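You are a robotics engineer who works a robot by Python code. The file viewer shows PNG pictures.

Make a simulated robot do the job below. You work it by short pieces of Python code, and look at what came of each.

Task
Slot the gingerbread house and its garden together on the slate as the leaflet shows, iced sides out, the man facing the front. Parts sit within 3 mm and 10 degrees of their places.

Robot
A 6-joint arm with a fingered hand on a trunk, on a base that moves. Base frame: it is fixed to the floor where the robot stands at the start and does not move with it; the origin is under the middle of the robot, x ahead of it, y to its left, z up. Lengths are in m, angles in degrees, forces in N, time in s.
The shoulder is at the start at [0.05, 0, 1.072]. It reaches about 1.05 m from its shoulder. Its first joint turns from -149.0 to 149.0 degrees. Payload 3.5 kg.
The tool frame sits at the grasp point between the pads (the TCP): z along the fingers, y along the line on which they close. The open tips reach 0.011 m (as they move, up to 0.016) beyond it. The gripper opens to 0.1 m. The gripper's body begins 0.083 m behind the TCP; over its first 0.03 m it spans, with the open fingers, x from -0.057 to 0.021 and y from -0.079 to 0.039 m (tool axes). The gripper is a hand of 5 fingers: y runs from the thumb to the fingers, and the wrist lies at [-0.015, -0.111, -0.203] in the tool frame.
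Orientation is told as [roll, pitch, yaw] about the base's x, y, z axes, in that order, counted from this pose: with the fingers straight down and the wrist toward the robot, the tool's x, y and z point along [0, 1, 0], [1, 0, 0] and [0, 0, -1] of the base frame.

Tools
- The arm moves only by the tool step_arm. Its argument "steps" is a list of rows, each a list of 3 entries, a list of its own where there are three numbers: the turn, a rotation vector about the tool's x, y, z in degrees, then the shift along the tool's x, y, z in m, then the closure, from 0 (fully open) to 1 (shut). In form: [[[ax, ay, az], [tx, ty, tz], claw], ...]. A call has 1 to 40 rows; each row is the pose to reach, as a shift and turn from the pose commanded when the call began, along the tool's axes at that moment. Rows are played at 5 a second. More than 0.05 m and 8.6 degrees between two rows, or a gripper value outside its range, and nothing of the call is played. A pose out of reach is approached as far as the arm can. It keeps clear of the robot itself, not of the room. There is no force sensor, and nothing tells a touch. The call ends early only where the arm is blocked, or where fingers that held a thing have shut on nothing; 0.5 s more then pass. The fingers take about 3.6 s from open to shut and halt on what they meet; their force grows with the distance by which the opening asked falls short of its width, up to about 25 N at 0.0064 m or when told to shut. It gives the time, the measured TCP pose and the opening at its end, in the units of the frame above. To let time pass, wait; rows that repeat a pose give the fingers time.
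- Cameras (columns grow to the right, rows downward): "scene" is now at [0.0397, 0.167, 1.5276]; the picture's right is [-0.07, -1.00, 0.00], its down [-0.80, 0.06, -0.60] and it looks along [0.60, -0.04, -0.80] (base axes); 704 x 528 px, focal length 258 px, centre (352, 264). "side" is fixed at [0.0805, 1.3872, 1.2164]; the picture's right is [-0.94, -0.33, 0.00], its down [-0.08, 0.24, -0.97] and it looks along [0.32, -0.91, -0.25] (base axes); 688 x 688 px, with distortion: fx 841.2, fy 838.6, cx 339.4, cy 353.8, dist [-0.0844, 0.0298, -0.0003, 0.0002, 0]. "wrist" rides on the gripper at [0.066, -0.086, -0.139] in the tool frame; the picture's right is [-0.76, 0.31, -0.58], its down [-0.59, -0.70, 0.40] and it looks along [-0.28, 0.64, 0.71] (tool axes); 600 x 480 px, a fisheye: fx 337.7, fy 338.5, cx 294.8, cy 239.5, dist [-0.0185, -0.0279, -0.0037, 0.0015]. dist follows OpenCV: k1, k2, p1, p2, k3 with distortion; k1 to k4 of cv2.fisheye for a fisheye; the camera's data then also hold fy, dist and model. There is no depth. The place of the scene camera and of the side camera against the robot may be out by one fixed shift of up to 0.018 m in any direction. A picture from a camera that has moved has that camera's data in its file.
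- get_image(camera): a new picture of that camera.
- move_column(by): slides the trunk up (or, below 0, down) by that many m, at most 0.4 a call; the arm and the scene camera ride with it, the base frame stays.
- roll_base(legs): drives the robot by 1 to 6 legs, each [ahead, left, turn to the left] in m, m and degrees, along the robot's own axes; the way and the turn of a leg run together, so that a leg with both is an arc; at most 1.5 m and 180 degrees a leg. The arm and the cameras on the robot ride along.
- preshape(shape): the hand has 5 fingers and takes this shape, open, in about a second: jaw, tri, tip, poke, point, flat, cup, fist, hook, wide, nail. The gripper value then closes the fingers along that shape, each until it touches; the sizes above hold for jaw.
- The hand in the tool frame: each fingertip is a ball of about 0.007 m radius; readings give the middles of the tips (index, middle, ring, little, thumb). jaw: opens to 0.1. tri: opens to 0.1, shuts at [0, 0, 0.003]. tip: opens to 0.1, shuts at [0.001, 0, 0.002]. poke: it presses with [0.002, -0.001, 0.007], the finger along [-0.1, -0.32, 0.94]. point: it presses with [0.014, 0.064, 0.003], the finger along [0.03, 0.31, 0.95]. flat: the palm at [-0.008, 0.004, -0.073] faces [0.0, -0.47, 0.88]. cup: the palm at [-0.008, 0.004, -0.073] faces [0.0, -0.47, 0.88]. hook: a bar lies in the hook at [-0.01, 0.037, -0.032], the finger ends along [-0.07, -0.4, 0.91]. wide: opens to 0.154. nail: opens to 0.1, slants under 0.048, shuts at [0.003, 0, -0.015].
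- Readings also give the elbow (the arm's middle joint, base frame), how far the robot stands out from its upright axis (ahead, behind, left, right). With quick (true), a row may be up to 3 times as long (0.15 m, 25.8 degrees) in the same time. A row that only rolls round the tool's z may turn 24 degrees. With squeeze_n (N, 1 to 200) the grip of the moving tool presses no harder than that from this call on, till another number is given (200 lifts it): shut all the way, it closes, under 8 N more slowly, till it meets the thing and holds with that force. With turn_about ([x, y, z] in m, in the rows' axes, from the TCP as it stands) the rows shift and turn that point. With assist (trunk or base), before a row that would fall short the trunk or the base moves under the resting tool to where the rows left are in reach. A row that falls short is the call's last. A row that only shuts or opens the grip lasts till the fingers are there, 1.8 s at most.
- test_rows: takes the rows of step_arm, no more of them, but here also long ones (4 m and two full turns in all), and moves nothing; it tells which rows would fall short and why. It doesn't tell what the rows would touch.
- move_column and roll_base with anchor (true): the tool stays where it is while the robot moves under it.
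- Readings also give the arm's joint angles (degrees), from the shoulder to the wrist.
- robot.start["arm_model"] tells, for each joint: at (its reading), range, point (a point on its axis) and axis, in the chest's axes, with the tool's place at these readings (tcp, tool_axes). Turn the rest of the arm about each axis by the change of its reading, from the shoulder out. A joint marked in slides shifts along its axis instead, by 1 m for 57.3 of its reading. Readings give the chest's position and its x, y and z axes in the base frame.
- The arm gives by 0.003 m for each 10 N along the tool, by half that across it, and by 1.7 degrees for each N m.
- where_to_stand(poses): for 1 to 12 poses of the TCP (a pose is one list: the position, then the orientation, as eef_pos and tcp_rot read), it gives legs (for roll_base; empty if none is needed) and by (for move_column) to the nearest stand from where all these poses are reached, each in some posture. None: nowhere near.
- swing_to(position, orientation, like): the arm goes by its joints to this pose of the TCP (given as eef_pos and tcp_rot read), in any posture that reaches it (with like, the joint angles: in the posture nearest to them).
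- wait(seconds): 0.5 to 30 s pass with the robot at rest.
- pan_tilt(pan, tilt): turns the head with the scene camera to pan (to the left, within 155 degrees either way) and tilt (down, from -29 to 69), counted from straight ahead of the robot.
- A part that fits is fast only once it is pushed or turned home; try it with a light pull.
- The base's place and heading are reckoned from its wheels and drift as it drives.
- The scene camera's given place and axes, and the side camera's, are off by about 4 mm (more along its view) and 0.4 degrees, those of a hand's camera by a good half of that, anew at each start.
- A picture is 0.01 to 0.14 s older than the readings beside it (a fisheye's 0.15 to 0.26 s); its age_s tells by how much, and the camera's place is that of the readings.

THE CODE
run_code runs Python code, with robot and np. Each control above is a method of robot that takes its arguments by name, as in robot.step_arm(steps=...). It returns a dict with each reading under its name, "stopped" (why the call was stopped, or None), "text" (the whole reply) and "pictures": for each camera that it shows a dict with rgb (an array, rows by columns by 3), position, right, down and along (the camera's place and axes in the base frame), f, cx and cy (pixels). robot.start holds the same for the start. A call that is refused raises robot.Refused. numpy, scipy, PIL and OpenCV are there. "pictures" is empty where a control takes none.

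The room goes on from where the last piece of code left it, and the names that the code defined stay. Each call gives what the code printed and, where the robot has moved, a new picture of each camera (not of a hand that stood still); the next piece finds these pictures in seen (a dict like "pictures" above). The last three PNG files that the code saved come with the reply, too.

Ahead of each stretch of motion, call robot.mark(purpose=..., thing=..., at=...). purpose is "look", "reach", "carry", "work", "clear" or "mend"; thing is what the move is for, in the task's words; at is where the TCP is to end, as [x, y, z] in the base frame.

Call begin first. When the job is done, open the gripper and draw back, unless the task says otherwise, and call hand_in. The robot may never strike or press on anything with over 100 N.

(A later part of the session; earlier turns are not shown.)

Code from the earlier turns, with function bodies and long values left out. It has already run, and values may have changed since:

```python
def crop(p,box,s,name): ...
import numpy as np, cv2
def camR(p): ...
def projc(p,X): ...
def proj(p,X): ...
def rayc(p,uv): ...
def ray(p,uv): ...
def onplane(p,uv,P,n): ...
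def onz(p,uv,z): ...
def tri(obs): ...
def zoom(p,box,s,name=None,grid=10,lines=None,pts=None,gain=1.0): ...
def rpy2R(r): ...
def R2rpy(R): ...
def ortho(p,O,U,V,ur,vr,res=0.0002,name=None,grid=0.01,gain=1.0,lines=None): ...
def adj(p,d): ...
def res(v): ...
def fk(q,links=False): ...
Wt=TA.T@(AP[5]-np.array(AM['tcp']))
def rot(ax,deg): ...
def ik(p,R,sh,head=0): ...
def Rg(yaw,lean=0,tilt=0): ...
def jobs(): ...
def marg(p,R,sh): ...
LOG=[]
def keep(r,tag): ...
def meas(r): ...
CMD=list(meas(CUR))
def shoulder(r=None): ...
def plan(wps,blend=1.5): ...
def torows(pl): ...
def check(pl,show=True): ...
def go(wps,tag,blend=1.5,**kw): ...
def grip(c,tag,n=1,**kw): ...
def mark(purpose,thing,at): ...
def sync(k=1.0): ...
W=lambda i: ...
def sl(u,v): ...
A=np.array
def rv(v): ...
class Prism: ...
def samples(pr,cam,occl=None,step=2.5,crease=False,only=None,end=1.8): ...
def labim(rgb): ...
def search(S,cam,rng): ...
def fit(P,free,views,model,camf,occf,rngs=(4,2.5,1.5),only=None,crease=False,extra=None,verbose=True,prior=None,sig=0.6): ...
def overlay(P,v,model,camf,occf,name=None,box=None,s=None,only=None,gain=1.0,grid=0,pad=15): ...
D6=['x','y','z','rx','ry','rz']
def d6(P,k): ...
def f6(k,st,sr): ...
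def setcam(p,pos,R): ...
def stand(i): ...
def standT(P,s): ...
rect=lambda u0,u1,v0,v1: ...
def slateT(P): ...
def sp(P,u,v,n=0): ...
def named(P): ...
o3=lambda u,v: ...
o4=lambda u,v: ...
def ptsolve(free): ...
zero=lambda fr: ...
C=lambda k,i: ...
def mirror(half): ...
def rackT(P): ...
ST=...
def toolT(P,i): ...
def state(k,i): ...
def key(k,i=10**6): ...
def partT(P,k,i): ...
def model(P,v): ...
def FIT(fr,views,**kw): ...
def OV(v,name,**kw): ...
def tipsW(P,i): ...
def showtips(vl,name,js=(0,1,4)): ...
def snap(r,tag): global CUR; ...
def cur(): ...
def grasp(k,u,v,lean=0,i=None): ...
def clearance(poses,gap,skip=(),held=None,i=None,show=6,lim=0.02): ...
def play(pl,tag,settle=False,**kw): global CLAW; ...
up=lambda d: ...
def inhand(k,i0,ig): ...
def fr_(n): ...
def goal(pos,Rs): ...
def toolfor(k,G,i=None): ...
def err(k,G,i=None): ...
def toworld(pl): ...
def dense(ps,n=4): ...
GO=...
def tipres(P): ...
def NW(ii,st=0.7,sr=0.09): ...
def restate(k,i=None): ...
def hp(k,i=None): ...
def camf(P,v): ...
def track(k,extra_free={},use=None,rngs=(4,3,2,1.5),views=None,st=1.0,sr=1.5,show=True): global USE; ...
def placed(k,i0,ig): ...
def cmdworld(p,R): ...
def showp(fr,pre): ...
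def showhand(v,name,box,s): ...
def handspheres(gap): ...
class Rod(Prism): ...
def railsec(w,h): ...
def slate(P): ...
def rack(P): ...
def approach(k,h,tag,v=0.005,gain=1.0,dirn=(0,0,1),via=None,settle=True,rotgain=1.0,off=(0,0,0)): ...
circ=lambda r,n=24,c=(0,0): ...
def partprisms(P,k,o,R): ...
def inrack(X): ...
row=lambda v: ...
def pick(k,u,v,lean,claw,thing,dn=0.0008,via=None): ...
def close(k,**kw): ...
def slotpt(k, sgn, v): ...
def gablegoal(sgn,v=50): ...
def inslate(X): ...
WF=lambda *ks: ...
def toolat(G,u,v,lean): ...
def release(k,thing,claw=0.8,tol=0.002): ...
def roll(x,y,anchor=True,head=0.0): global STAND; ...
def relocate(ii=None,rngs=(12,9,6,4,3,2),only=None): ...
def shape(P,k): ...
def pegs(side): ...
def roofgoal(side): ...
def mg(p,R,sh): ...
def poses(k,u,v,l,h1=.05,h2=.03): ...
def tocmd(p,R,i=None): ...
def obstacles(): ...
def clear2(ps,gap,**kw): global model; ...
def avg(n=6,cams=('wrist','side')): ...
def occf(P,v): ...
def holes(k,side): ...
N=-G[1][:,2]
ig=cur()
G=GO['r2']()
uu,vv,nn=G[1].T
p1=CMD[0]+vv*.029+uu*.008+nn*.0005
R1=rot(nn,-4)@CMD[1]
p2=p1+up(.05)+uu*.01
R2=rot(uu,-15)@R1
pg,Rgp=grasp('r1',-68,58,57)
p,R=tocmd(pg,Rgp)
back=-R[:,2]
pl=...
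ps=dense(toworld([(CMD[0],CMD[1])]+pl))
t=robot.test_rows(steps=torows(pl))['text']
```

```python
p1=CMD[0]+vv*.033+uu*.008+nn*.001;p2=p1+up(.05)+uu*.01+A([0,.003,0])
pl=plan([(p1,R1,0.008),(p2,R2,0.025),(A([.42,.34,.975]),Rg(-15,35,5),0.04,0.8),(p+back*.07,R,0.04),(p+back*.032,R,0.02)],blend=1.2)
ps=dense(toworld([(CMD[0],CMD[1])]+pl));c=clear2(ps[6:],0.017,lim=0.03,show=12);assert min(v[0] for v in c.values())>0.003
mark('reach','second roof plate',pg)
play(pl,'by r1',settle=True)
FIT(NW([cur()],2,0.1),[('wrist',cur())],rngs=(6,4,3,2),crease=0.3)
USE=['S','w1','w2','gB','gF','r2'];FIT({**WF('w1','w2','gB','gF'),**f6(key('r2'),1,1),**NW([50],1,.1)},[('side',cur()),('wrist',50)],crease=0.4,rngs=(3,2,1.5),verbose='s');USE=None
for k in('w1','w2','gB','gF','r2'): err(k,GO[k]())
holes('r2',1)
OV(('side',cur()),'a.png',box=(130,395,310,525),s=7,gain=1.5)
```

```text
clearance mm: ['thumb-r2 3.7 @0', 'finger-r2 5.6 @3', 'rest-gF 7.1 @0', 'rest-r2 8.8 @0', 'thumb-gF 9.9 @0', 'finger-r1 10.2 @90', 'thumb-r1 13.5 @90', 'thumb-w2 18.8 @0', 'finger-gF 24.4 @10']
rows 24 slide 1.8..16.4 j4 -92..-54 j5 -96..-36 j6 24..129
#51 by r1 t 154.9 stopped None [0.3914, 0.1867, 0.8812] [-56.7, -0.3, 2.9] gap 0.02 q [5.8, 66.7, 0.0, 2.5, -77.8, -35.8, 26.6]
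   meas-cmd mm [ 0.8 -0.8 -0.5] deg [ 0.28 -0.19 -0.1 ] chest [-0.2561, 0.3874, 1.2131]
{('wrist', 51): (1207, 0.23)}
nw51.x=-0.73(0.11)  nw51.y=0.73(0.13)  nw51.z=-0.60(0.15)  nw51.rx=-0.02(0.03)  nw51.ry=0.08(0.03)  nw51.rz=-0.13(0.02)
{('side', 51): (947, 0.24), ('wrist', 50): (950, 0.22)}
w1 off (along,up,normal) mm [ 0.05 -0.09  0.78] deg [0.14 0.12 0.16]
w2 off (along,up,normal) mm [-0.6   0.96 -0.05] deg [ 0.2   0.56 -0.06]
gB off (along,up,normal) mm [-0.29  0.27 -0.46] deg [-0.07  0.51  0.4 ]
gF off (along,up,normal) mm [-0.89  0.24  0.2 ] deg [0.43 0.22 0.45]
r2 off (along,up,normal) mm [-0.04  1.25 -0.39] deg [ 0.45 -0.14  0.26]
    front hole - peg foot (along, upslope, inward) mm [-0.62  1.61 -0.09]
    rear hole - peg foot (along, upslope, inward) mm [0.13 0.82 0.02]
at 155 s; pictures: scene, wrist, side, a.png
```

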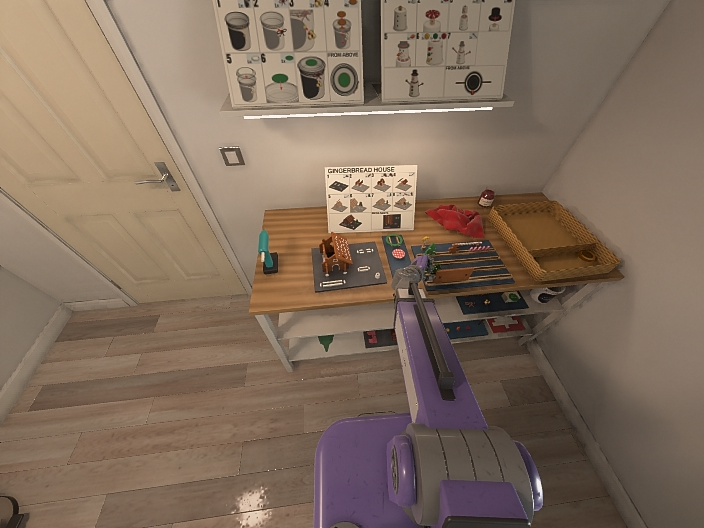

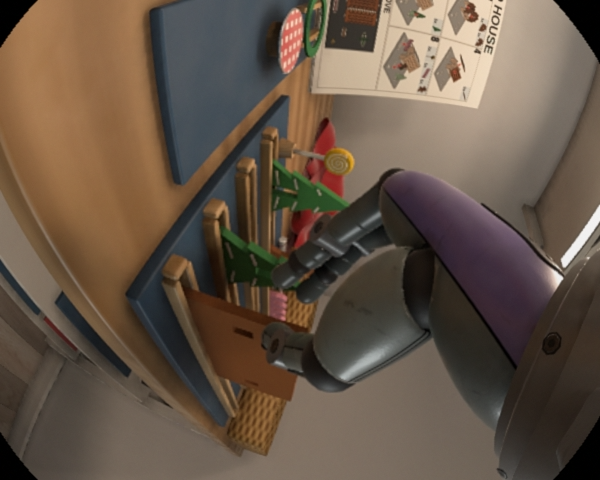

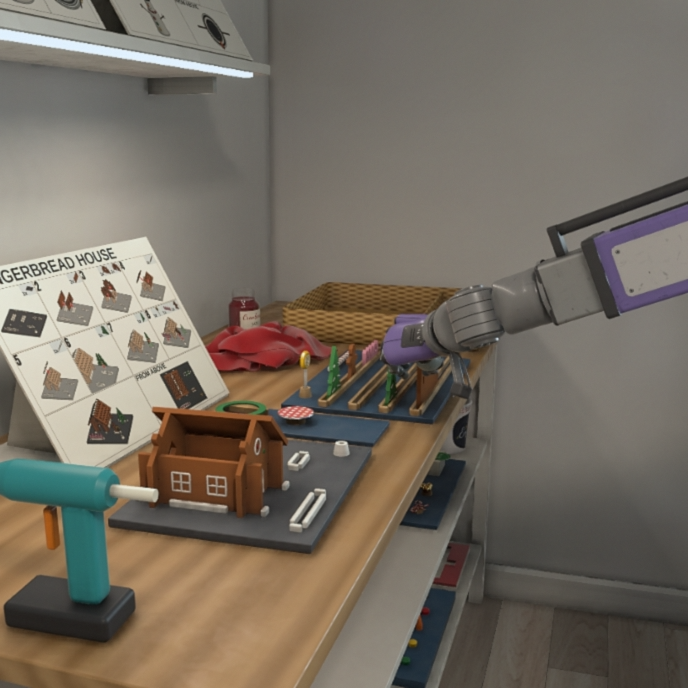

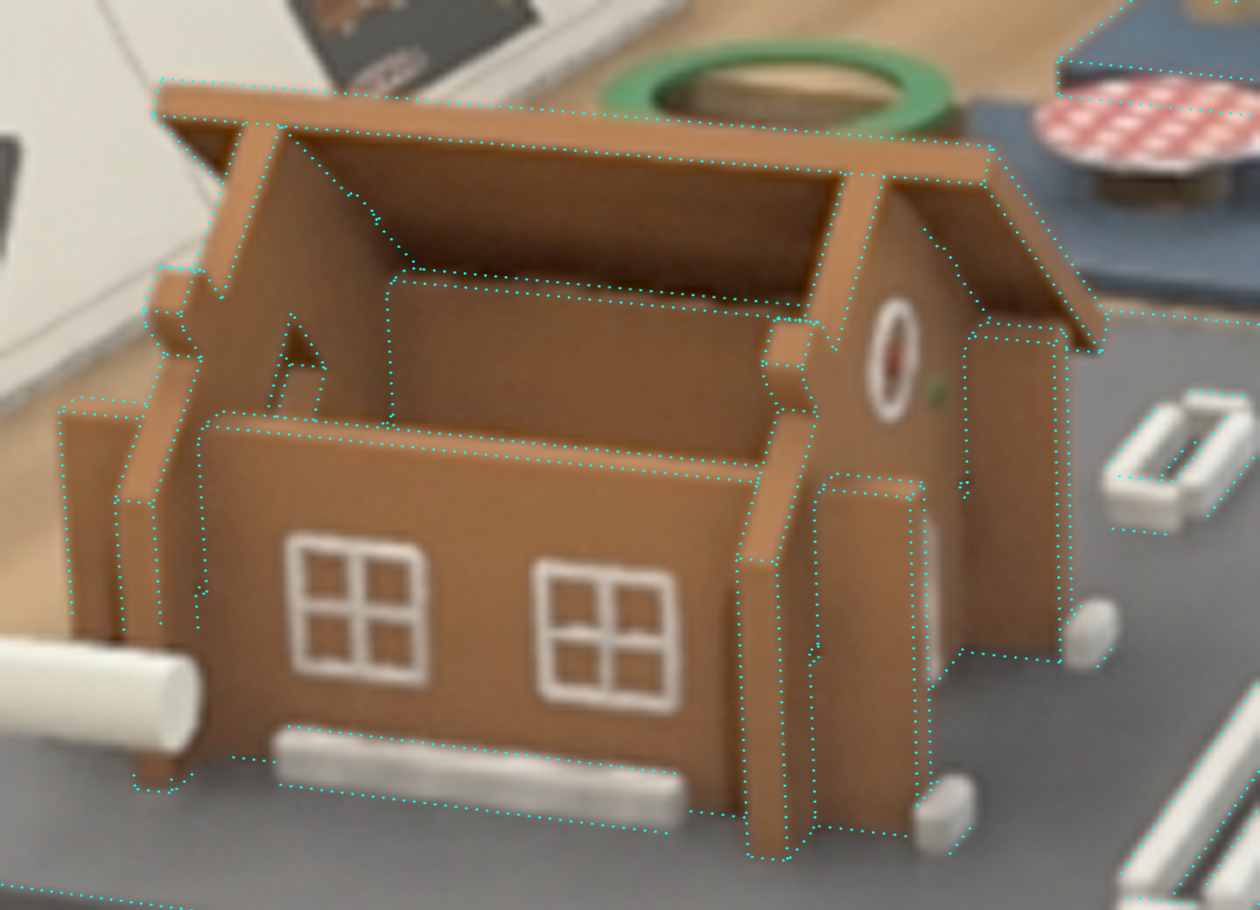

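```python
NOM={'w1':([-55+38,30.2,0.4],fr_([-1,0,0])),'w2':([-55-38,30.2,0.4],fr_([1,0,0])),'gB':([-55,84.2,0.3],fr_([0,-1,0])),'gF':([-55,-23.8,0.3],fr_([0,1,0]))}
def renom(k,i0):
    ST[k].append((i0,'slate',(A(NOM[k][0])/1000,NOM[k][1])));ST[k].sort(key=lambda s:s[0])
for k in NOM: renom(k,50)
def HF(*ks): return {key(k)+'.'+a:s for k in ks for a,s in zip(D6,(.5,.05,.4,.4,.3,.03))}
def Z(fr): return {k:0. for k in fr}
USE=['S','w1','w2','gB','gF','r2'];FIT({**HF(*NOM),**f6(key('r2'),1,1),**NW([50],1,.1)},[('side',cur()),('wrist',50)],crease=0.4,rngs=(3,2,1.5),verbose='s',prior=Z(HF(*NOM)));USE=None
showp(HF(*NOM),('w','g'));holes('r2',1)
for v,l in[(60,57),(56,57),(56,62),(56,66)]:
    print(v,l);clear2([toolat(GO['r1'](),-67.5,v,l)],0.006,skip=('r1',),lim=0.05,show=9)
pg,Rgp=grasp('r1',-67.7,57,58);p,R=tocmd(pg,Rgp)
go([(p,R,0.009,0.83)],'at r1',settle=True);avg()
FIT(NW([cur()],2,0.1),[('wrist',cur())],rngs=(5,3,2),crease=0.3);hp('r1')
OV(('wrist',cur()),'a.png',box=(110,150,380,460),s=4,gain=1.4)
```

```text
{('side', 51): (943, 0.23), ('wrist', 50): (922, 0.26)}
w1@50.x=-0.10  w1@50.y=-0.06  w1@50.z=0.86  w1@50.rx=0.85  w1@50.ry=0.44  w1@50.rz=0.01  w2@50.x=-0.16  w2@50.y=0.09  w2@50.z=0.32  w2@50.rx=0.26  w2@50.ry=0.45  w2@50.rz=-0.00  gB@50.x=-0.76  gB@50.y=-0.02  gB@50.z=-0.24  gB@50.rx=-0.37  gB@50.ry=0.70  gB@50.rz=0.01  gF@50.x=-1.36  gF@50.y=0.02  gF@50.z=-0.15  gF@50.rx=0.46  gF@50.ry=0.43  gF@50.rz=0.01
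    front hole - peg foot (along, upslope, inward) mm [-0.51  1.74 -0.02]
    rear hole - peg foot (along, upslope, inward) mm [0.41 1.77 0.27]
60 57
clearance mm: ['thumb-gF -0.5 @0', 'finger-gF 5.2 @0', 'rest-r2 8.7 @0', 'thumb-r2 11.9 @0', 'finger-r2 16.8 @0', 'thumb-w2 17.6 @0', 'rest-table 19.5 @0', 'finger-w2 20.6 @0', 'thumb-w1 22.2 @0']
56 57
clearance mm: ['thumb-gF -0.4 @0', 'finger-gF 3.9 @0', 'rest-r2 6.7 @0', 'thumb-w2 13.6 @0', 'thumb-r2 15.4 @0', 'rest-table 17.0 @0', 'finger-w2 18.0 @0', 'finger-r2 19.9 @0', 'thumb-w1 23.5 @0']
56 62
clearance mm: ['thumb-gF -0.6 @0', 'finger-gF 4.3 @0', 'rest-table 8.5 @0', 'rest-r2 9.1 @0', 'thumb-w2 13.9 @0', 'thumb-r2 17.2 @0', 'finger-w2 17.9 @0', 'finger-r2 19.6 @0', 'thumb-w1 25.2 @0']
56 66
clearance mm: ['thumb-gF -0.7 @0', 'rest-table 1.9 @0', 'finger-gF 3.8 @0', 'rest-r2 11.4 @0', 'thumb-w2 14.1 @0', 'finger-w2 17.9 @0', 'thumb-r2 18.6 @0', 'finger-r2 19.4 @0', 'thumb-w1 26.6 @0']
rows 5 slide 2.4..2.9 j4 -82..-79 j5 -36..-34 j6 27..29
#52 at r1 t 156.7 stopped None [0.3898, 0.1615, 0.8675] [-57.8, -0.1, 3.1] gap 0.0177 q [8.5, 64.9, 0.0, 2.9, -81.8, -33.5, 28.9]
   meas-cmd mm [0.6 0.  1.1] deg [ 0.39 -0.06  0.23] chest [-0.2561, 0.3873, 1.2131]
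{('wrist', 52): (1125, 0.25)}
nw52.x=-0.80(0.10)  nw52.y=0.86(0.12)  nw52.z=-0.26(0.13)  nw52.rx=-0.08(0.03)  nw52.ry=0.03(0.03)  nw52.rz=-0.09(0.02)
r1 52 TCP in part mm [-68.3   57.43   1.29] part turn in hand [  0.07  -0.21 -57.87]
at 157 s; pictures: scene, wrist, side, a.png
```

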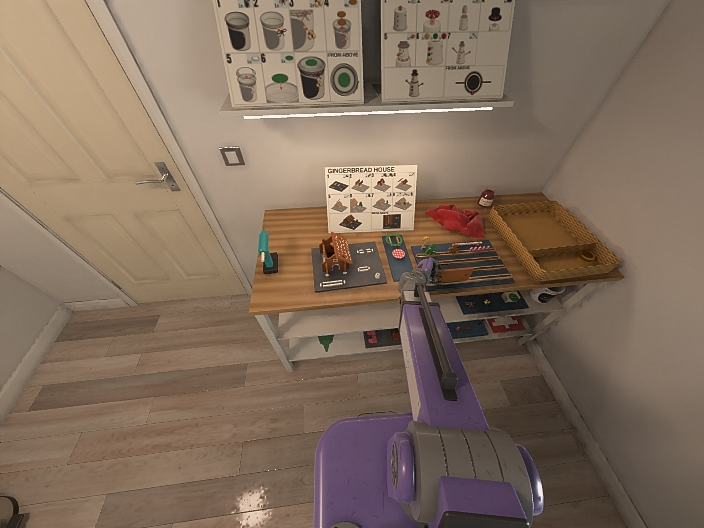

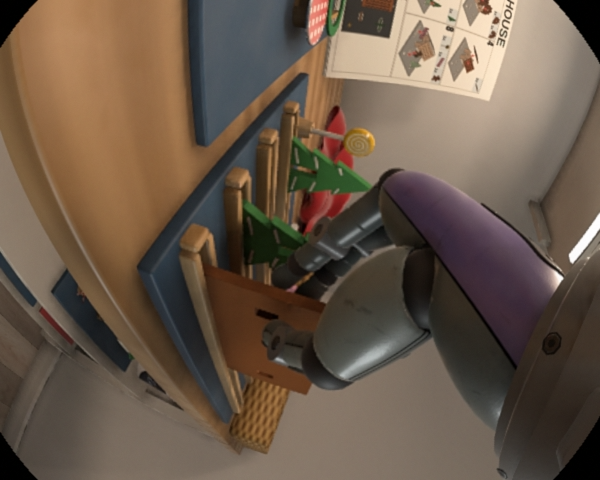

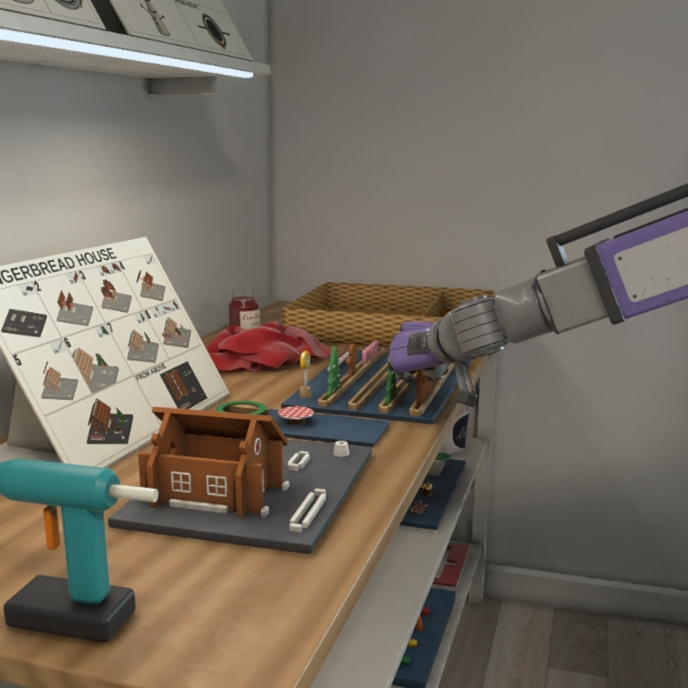

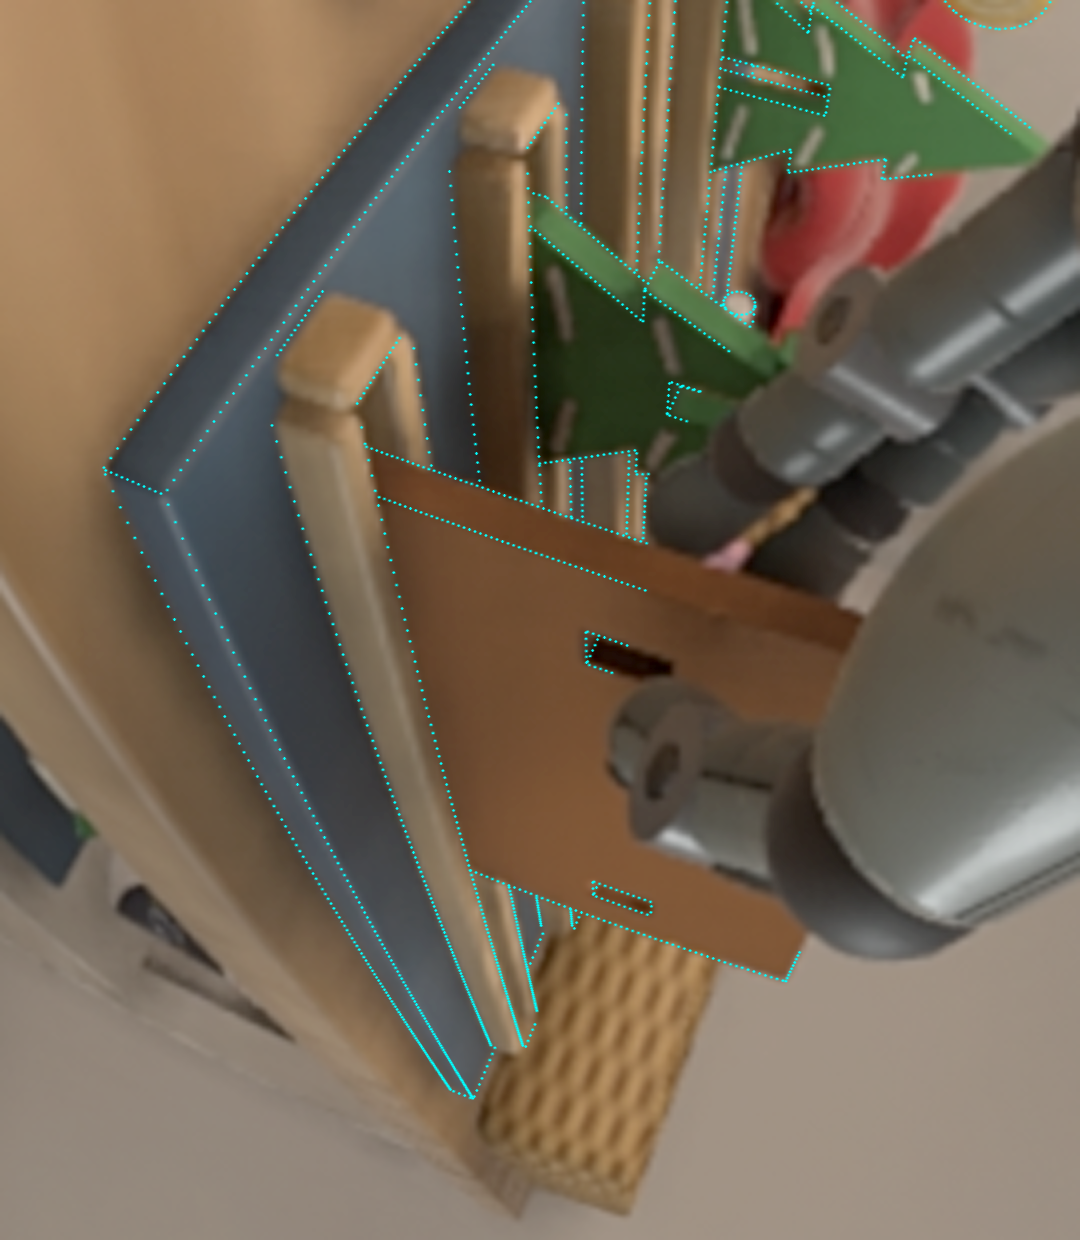

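```python
p,R=tocmd(*grasp('r1',-67.5,58,58));go([(p,CMD[1],0.005)],'r1 centred',blend=0.5)
close('r1',squeeze_n=18,settle=True)
OV(('wrist',cur()),'a.png',box=(180,220,360,420),s=6,gain=1.4,only=['r1'])
```

```text
rows 1 slide 3.0..3.0 j4 -82..-82 j5 -34..-34 j6 29..29
#53 r1 centred t 157.1 stopped None [0.3892, 0.1622, 0.867] [-57.8, -0.1, 3.1] gap 0.0177 q [8.6, 65.0, 0.0, 2.9, -81.8, -33.5, 28.8]
   meas-cmd mm [-1.3  1.4  0. ] deg [ 0.39 -0.06  0.23] chest [-0.2561, 0.3873, 1.2131]
rows 1 slide 3.0..3.0 j4 -82..-82 j5 -34..-34 j6 29..29
#54 grip r1 t 160.8 stopped None [0.3905, 0.1609, 0.8667] [-57.8, -0.1, 3.1] gap 0.0023 q [8.7, 65.0, 0.0, 3.0, -81.9, -33.4, 28.9]
   meas-cmd mm [-0.   0.1 -0.3] deg [ 0.39 -0.06  0.23] chest [-0.256, 0.3873, 1.2131]
   tips [[0.0095, 0.0069, 0.0022], [-0.0091, 0.0075, 0.0034], [-0.0232, -0.0207, -0.0522], [-0.0317, -0.0179, -0.0605], [0.0004, -0.009, 0.0023]]
{('wrist', 54): (1076, 0.26)}
{('wrist', 54): (139, 0.16)}
r1@54.x=0.10(0.59)  r1@54.y=0.15(0.15)  r1@54.z=0.47(0.29)  r1@54.rx=0.71(0.17)  r1@54.ry=0.03(0.09)  r1@54.rz=0.01(0.19)
r1 54 TCP in part mm [-67.25  57.14  -0.81] part turn in hand [  0.65  -0.56 -57.86]
at 161 s; pictures: scene, wrist, side, a.png
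```

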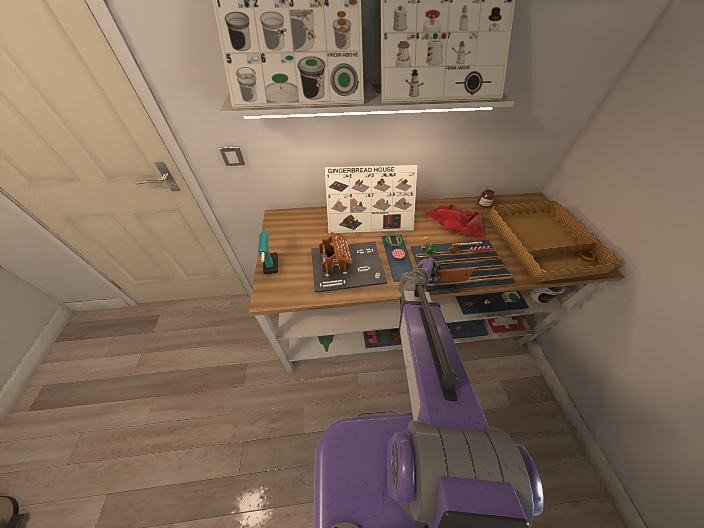

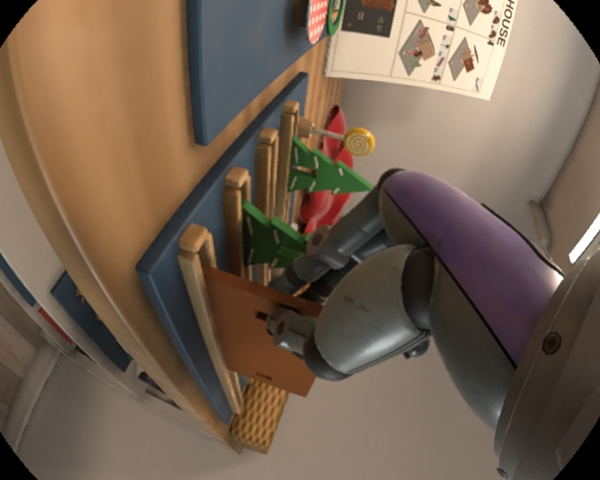

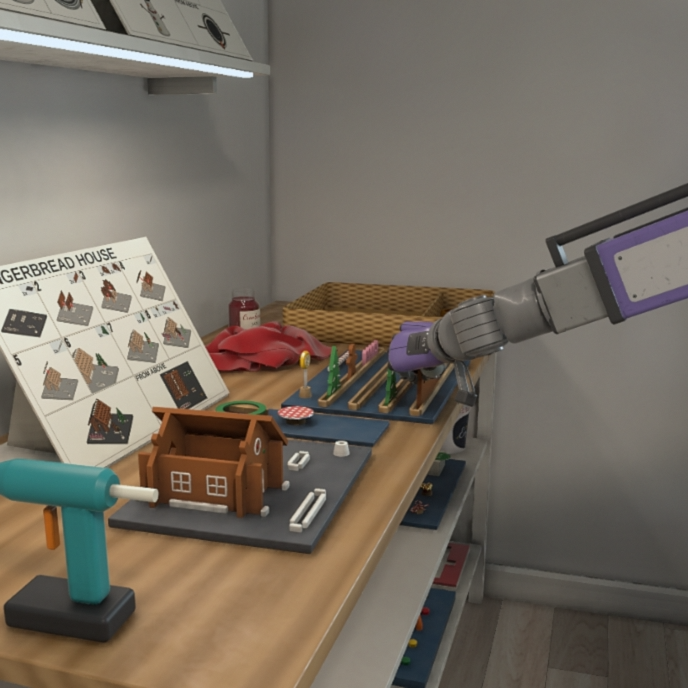

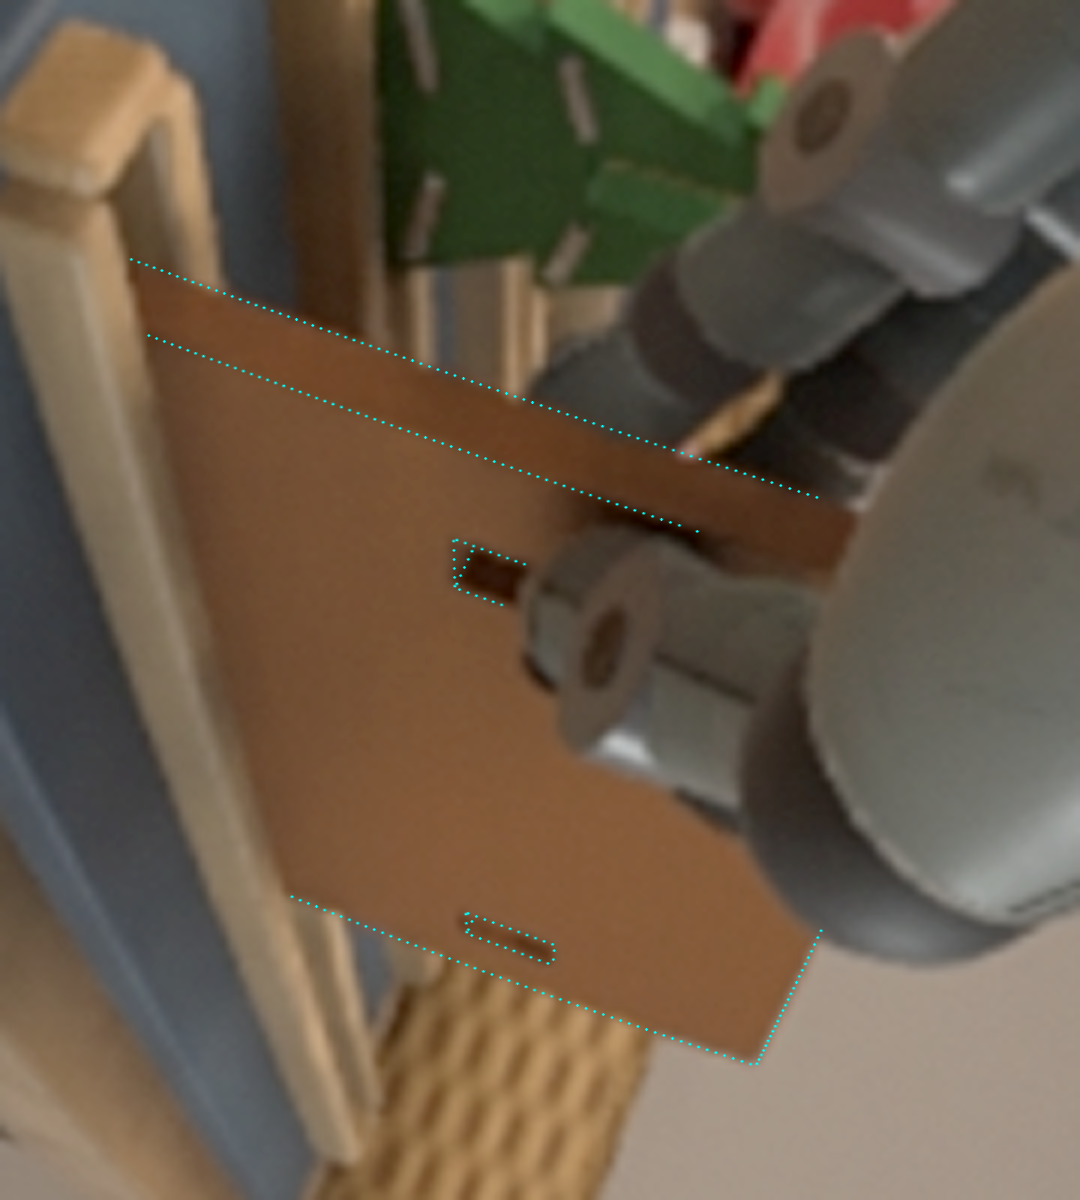

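```python
mark('carry','second roof plate',toolfor('r1',GO['r1']())[0])
go([(CMD[0]+up(.022),None,0.005)],'r1 lifted',settle=True)
track('r1',use=['K','tA','tB','r1'],rngs=(10,8,6,4,3,2,1.5),sr=5,views=[('wrist',cur())],show=False);print(CUR['fingertips'])
OV(('wrist',cur()),'a.png',box=(140,220,360,440),s=5,gain=1.4,only=['r1'])
```

```text
rows 6 slide 2.5..2.9 j4 -82..-79 j5 -34..-34 j6 25..29
#55 r1 lifted t 162.8 stopped None [0.3905, 0.161, 0.8894] [-58.2, 0.0, 3.1] gap 0.0018 q [8.6, 67.1, 0.0, 2.4, -79.0, -34.0, 25.1]
   meas-cmd mm [-0.   0.2  0.4] deg [-0.01  0.02  0.23] chest [-0.256, 0.3873, 1.2131]
{('wrist', 55): (1321, 0.22)}
   sd [0.52 0.16 0.23 0.15 0.08 0.14] nw [-0.76  1.94  1.35 -0.01  0.   -0.12]
r1 55 TCP in part mm [-69.04  57.07   0.11] part turn in hand [ -1.18   0.37 -61.18]
r1 off (along,up,normal) mm [-200.54  380.75  357.62] deg [-36.53 -88.51  37.67]
[[0.0095, 0.0069, 0.0022], [-0.0091, 0.0075, 0.0034], [-0.0225, -0.0201, -0.0545], [-0.0316, -0.0172, -0.0632], [0.0004, -0.009, 0.0023]]
at 163 s; pictures: scene, wrist, side, a.png
```

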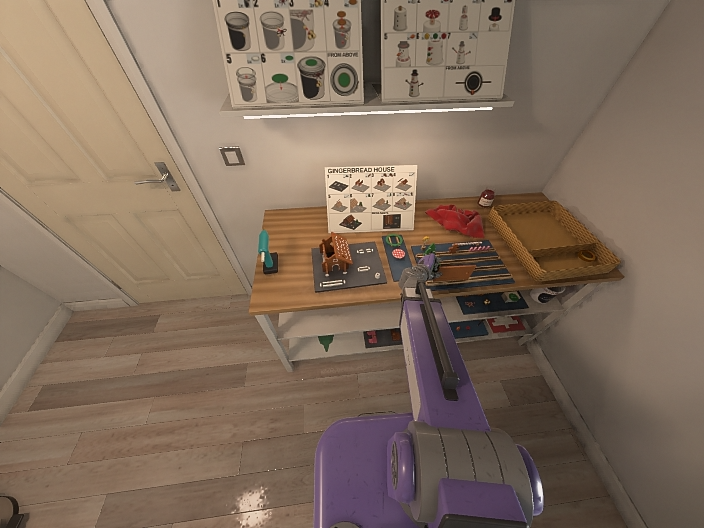

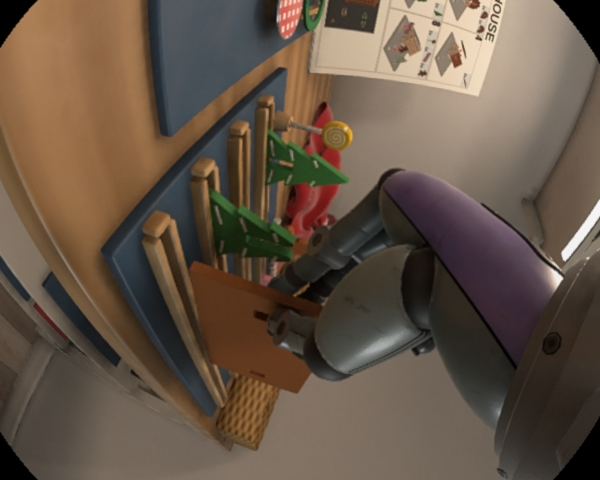

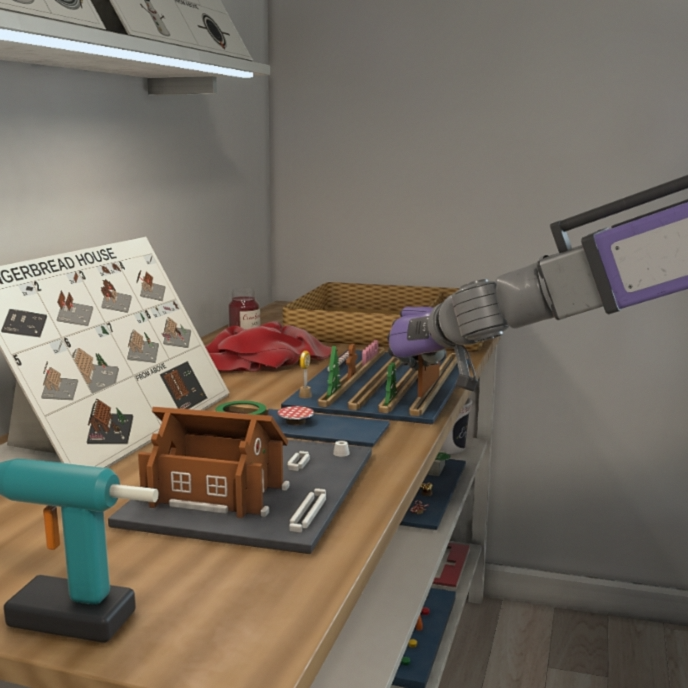

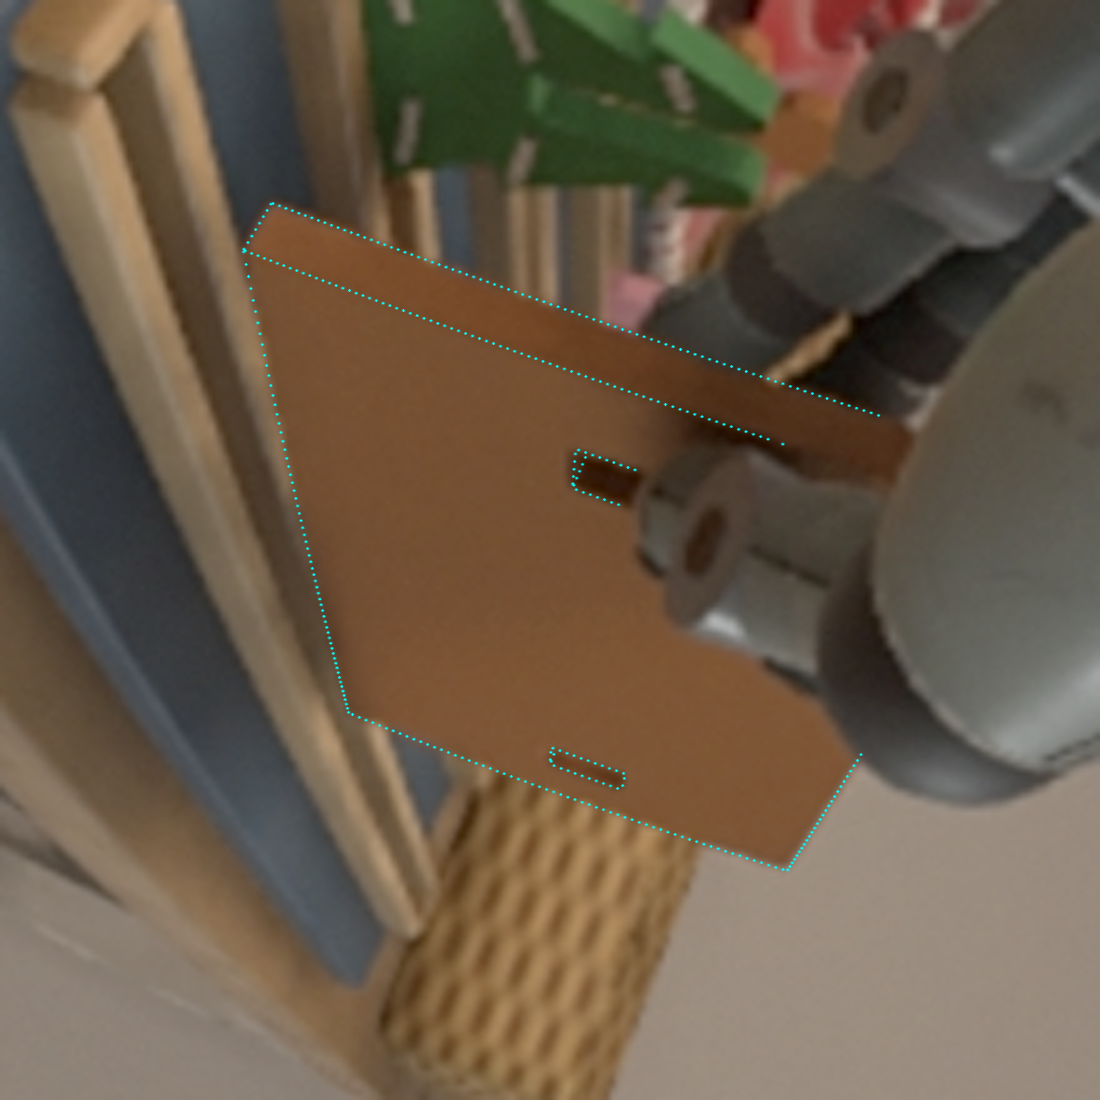

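```python
r=snap(robot.wait(seconds=1.0),'r1 hanging')
track('r1',use=['K','tA','tB','r1'],rngs=(6,4,3,2,1.5),sr=3,views=[('wrist',cur())],show=False);print(CUR['fingertips'])
```

```text
#56 r1 hanging t 163.8 stopped None [0.3905, 0.161, 0.8894] [-58.2, 0.0, 3.1] gap 0.0025 q [8.6, 67.1, 0.0, 2.4, -79.0, -34.0, 25.1]
{('wrist', 56): (1315, 0.22)}
   sd [0.51 0.12 0.23 0.14 0.08 0.14] nw [-0.78  1.9   1.36 -0.01 -0.   -0.11]
r1 56 TCP in part mm [-68.79  57.1   -0.13] part turn in hand [ -0.77   0.16 -61.36]
r1 off (along,up,normal) mm [-200.27  380.27  357.56] deg [-36.05 -88.33  37.84]
[[0.0076, 0.0071, 0.0022], [-0.0086, 0.0069, 0.0031], [-0.0225, -0.0201, -0.0545], [-0.0316, -0.0172, -0.0632], [0.0004, -0.009, 0.0023]]
at 164 s; pictures: scene, wrist, side
```

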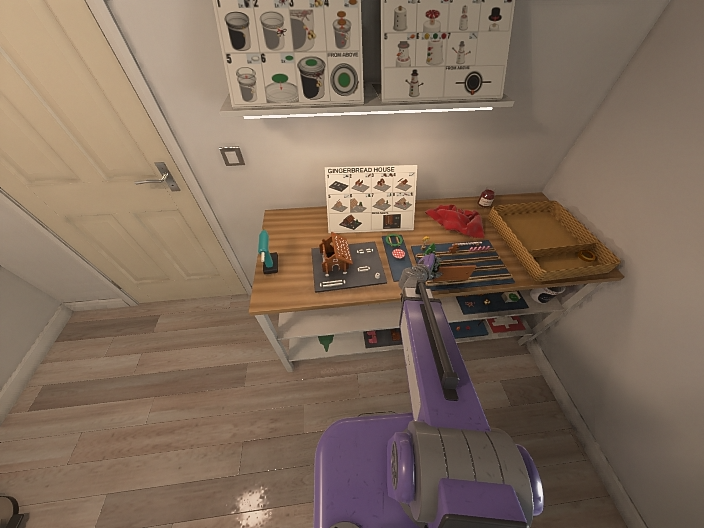

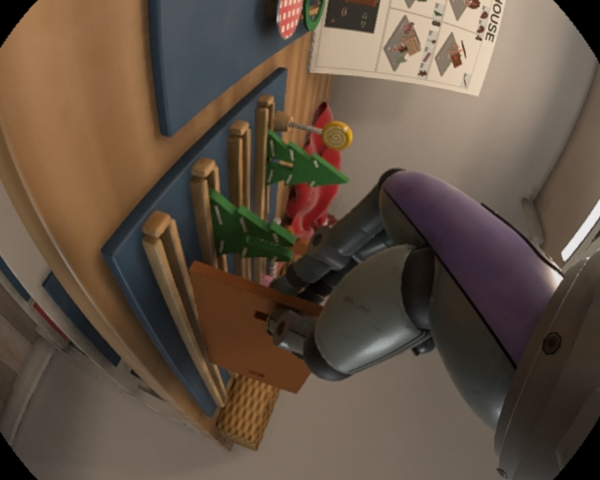

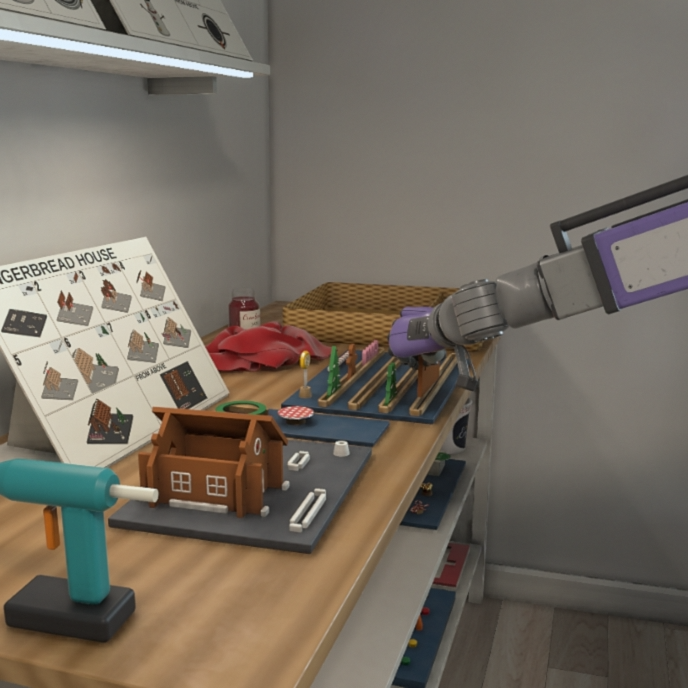

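```python
G=GO['r1']();N=-G[1][:,2]
pw,Rw=toolfor('r1',G);p,R=tocmd(pw,Rw)
pl=plan([(CMD[0]+A([0,.012,.025]),None,0.012),(A([.42,.30,.96]),Rg(22,48),0.03,None,5),(A([.45,.42,.995]),Rg(60,44,8),0.03,None,5),(A([.46,.56,1.0]),Rg(90,52,38),0.03,None,5),(p+N*.095,R,0.025,None,5),(p+N*.055,R,0.015)],blend=2)
check(pl);sh,h=shoulder();print(np.round(A([ik(a,b,sh,h)[3:] for a,b,c in pl]).T))
c=clear2(dense(toworld(pl))[4:],0.003,held='r1',lim=0.04);assert min(v[0] for k,v in c.items() if k!=('part','K'))>0.012
t=robot.test_rows(steps=torows(pl))['text'];print(t);assert t.startswith('every')
play(pl,'off left pegs',settle=True);avg()
track('r1',rngs=(12,10,8,6,5,4,3,2,1.5),sr=6,st=3);holes('r1',-1);print(CUR['fingertips'])
```

```text
rows 32 slide -0.6..6.8 j4 -79..129 j5 -60..-20 j6 -170..25
[[   2.    2.    2.    1.    1.    1.    0.    0.   -0.   -0.   -1.   -1.   -1.   -0.   -0.    0.    0.    0.    1.    1.    1.    2.    3.    3.    4.    4.
     5.    6.    6.    6.    7.    7.]
 [ -79.  -78.  -76.  -72.  -67.  -60.  -52.  -45.  -37.  -28.  -16.   -3.   11.   24.   34.   43.   53.   63.   72.   80.   86.   92.   97.  102.  108.  114.
   121.  127.  129.  129.  129.  128.]
 [ -35.  -35.  -35.  -35.  -33.  -31.  -30.  -28.  -26.  -23.  -21.  -20.  -21.  -22.  -25.  -28.  -30.  -31.  -34.  -36.  -40.  -43.  -47.  -50.  -52.  -53.
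   -54.  -56.  -58.  -59.  -60.  -60.]
 [  25.   24.   22.   18.   13.    7.   -1.   -8.  -16.  -27.  -39.  -53.  -68.  -82.  -93. -102. -111. -119. -127. -133. -139. -143. -147. -150. -154. -159.
  -164. -168. -170. -170. -170. -170.]]
clearance mm: ['part-tA -2.7 @19', 'part-r2 10.2 @85', 'part-K 14.7 @0', 'part-gB 16.2 @85', 'thumb-gF 28.6 @120', 'thumb-r2 29.6 @120']
Traceback (most recent call last):
  File "code67", line 6, in <module>
    c=clear2(dense(toworld(pl))[4:],0.003,held='r1',lim=0.04);assert min(v[0] for k,v in c.items() if k!=('part','K'))>0.012
                                                                     ^^^^^^^^^^^^^^^^^^^^^^^^^^^^^^^^^^^^^^^^^^^^^^^^^^^^^^^
AssertionError
at 164 s; pictures: none, as the robot has not moved
```

```python
Rh=rot(G[1][:,2],-2)@R
pl=plan([(CMD[0]+A([0,.012,.025]),None,0.012),(A([.395,.27,.955]),Rg(5,55),0.03,None,5),(A([.47,.36,.985]),Rg(35,48),0.03,None,5),(A([.49,.45,1.005]),Rg(65,46,12),0.03,None,5),(A([.47,.57,1.01]),Rg(90,52,38),0.03,None,5),(p+N*.10,Rh,0.025,None,5),(p+N*.055,Rh,0.015)],blend=2)
check(pl);sh,h=shoulder();print(np.round(A([ik(a,b,sh,h)[3:] for a,b,c in pl]).T))
c=clear2(dense(toworld(pl))[4:],0.003,held='r1',lim=0.04);assert min(v[0] for k,v in c.items() if k!=('part','K'))>0.018
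t=robot.test_rows(steps=torows(pl))['text'];print(t);assert t.startswith('every')
play(pl,'off left pegs',settle=True);avg()
track('r1',rngs=(12,10,8,6,5,4,3,2,1.5),sr=6,st=3);holes('r1',-1);print(CUR['fingertips'])
```

```text
rows 34 slide 0.8..6.9 j4 -79..127 j5 -60..-21 j6 -168..25
[[   2.    2.    2.    2.    1.    1.    1.    1.    1.    1.    1.    1.    2.    2.    1.    2.    2.    2.    2.    2.    2.    2.    3.    3.    3.    4.
     4.    5.    5.    6.    6.    7.    7.    7.]
 [ -79.  -78.  -76.  -73.  -71.  -68.  -66.  -62.  -58.  -52.  -45.  -36.  -25.  -14.   -1.   14.   28.   41.   51.   60.   69.   78.   85.   91.   96.  101.
   107.  114.  121.  125.  127.  126.  126.  126.]
 [ -35.  -35.  -36.  -38.  -40.  -42.  -43.  -40.  -36.  -33.  -30.  -27.  -25.  -23.  -22.  -21.  -22.  -24.  -27.  -30.  -33.  -35.  -39.  -42.  -46.  -49.
   -52.  -53.  -54.  -56.  -58.  -59.  -60.  -60.]
 [  25.   24.   22.   21.   19.   18.   15.   11.    5.   -2.  -10.  -20.  -31.  -43.  -57.  -72.  -86.  -99. -109. -118. -125. -132. -137. -142. -146. -149.
  -153. -158. -162. -166. -167. -167. -167. -168.]]
clearance mm: ['part-tA 9.8 @24', 'part-K 15.2 @0', 'part-r2 19.3 @91', 'part-gB 26.3 @92', 'thumb-gF 28.6 @128', 'thumb-r2 28.9 @128']
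Traceback (most recent call last):
  File "code68", line 5, in <module>
    c=clear2(dense(toworld(pl))[4:],0.003,held='r1',lim=0.04);assert min(v[0] for k,v in c.items() if k!=('part','K'))>0.018
                                                                     ^^^^^^^^^^^^^^^^^^^^^^^^^^^^^^^^^^^^^^^^^^^^^^^^^^^^^^^
AssertionError
at 164 s; pictures: none, as the robot has not moved
```

```python
pl=plan([(CMD[0]+A([0,.012,.025]),None,0.012),(A([.395,.31,.96]),Rg(3,56),0.03,None,5),(A([.465,.385,.99]),Rg(35,48),0.03,None,5),(A([.49,.46,1.01]),Rg(65,46,12),0.03,None,5),(A([.47,.57,1.015]),Rg(90,52,38),0.03,None,5),(p+N*.10,Rh,0.025,None,5),(p+N*.055,Rh,0.015)],blend=2)
c=clear2(dense(toworld(pl))[4:],0.003,held='r1',lim=0.04);assert min(v[0] for k,v in c.items() if k!=('part','K'))>0.018
t=robot.test_rows(steps=torows(pl))['text'];print(t);assert t.startswith('every')
play(pl,'off left pegs',settle=True);avg()
track('r1',rngs=(12,10,8,6,5,4,3,2,1.5),sr=6,st=3);holes('r1',-1);print(CUR['fingertips'])
```

```text
clearance mm: ['part-K 15.1 @0', 'part-r2 23.6 @98', 'thumb-gF 28.6 @136', 'thumb-r2 28.9 @136', 'part-gB 30.7 @99', 'part-tA 32.1 @25']
every row is in reach
fingertips at the last pose, as now bent (base frame): [[0.461, 0.63, 0.939], [0.471, 0.621, 0.947], [0.434, 0.566, 0.953], [0.433, 0.559, 0.962], [0.466, 0.615, 0.931]]
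rows 36 slide 1.0..6.9 j4 -79..127 j5 -60..-21 j6 -168..25
#57 off left pegs t 171.8 stopped None [0.465, 0.62, 0.9386] [-59.4, -50.9, 96.7] gap 0.0021 q [-5.3, 61.4, 0.0, 6.8, 125.7, -60.5, -166.9]
   meas-cmd mm [1.1 0.1 1.9] deg [ 0.11  0.17 -0.02] chest [-0.2559, 0.3879, 1.2131]
{('wrist', 57): (687, 0.19), ('side', 57): (859, 0.24)}
   sd [0.15 0.08 0.1  0.12 0.05 0.08] nw [0.03 1.9  1.43 0.11 0.03 0.05]
r1 57 TCP in part mm [-66.84  55.84  -1.35] part turn in hand [ -3.48   0.02 -61.42]
r1 off (along,up,normal) mm [ -2.98  -0.23 -51.07] deg [-1.96 -1.53 -2.19]
    front hole - peg foot (along, upslope, inward) mm [ -0.94   1.84 -54.05]
    rear hole - peg foot (along, upslope, inward) mm [ -1.69  -2.18 -51.15]
[[0.0076, 0.0071, 0.0022], [-0.0086, 0.0069, 0.0031], [-0.0225, -0.0201, -0.0545], [-0.0316, -0.0172, -0.0632], [0.0004, -0.009, 0.0023]]
at 172 s; pictures: scene, wrist, side, a.png, b.png
```

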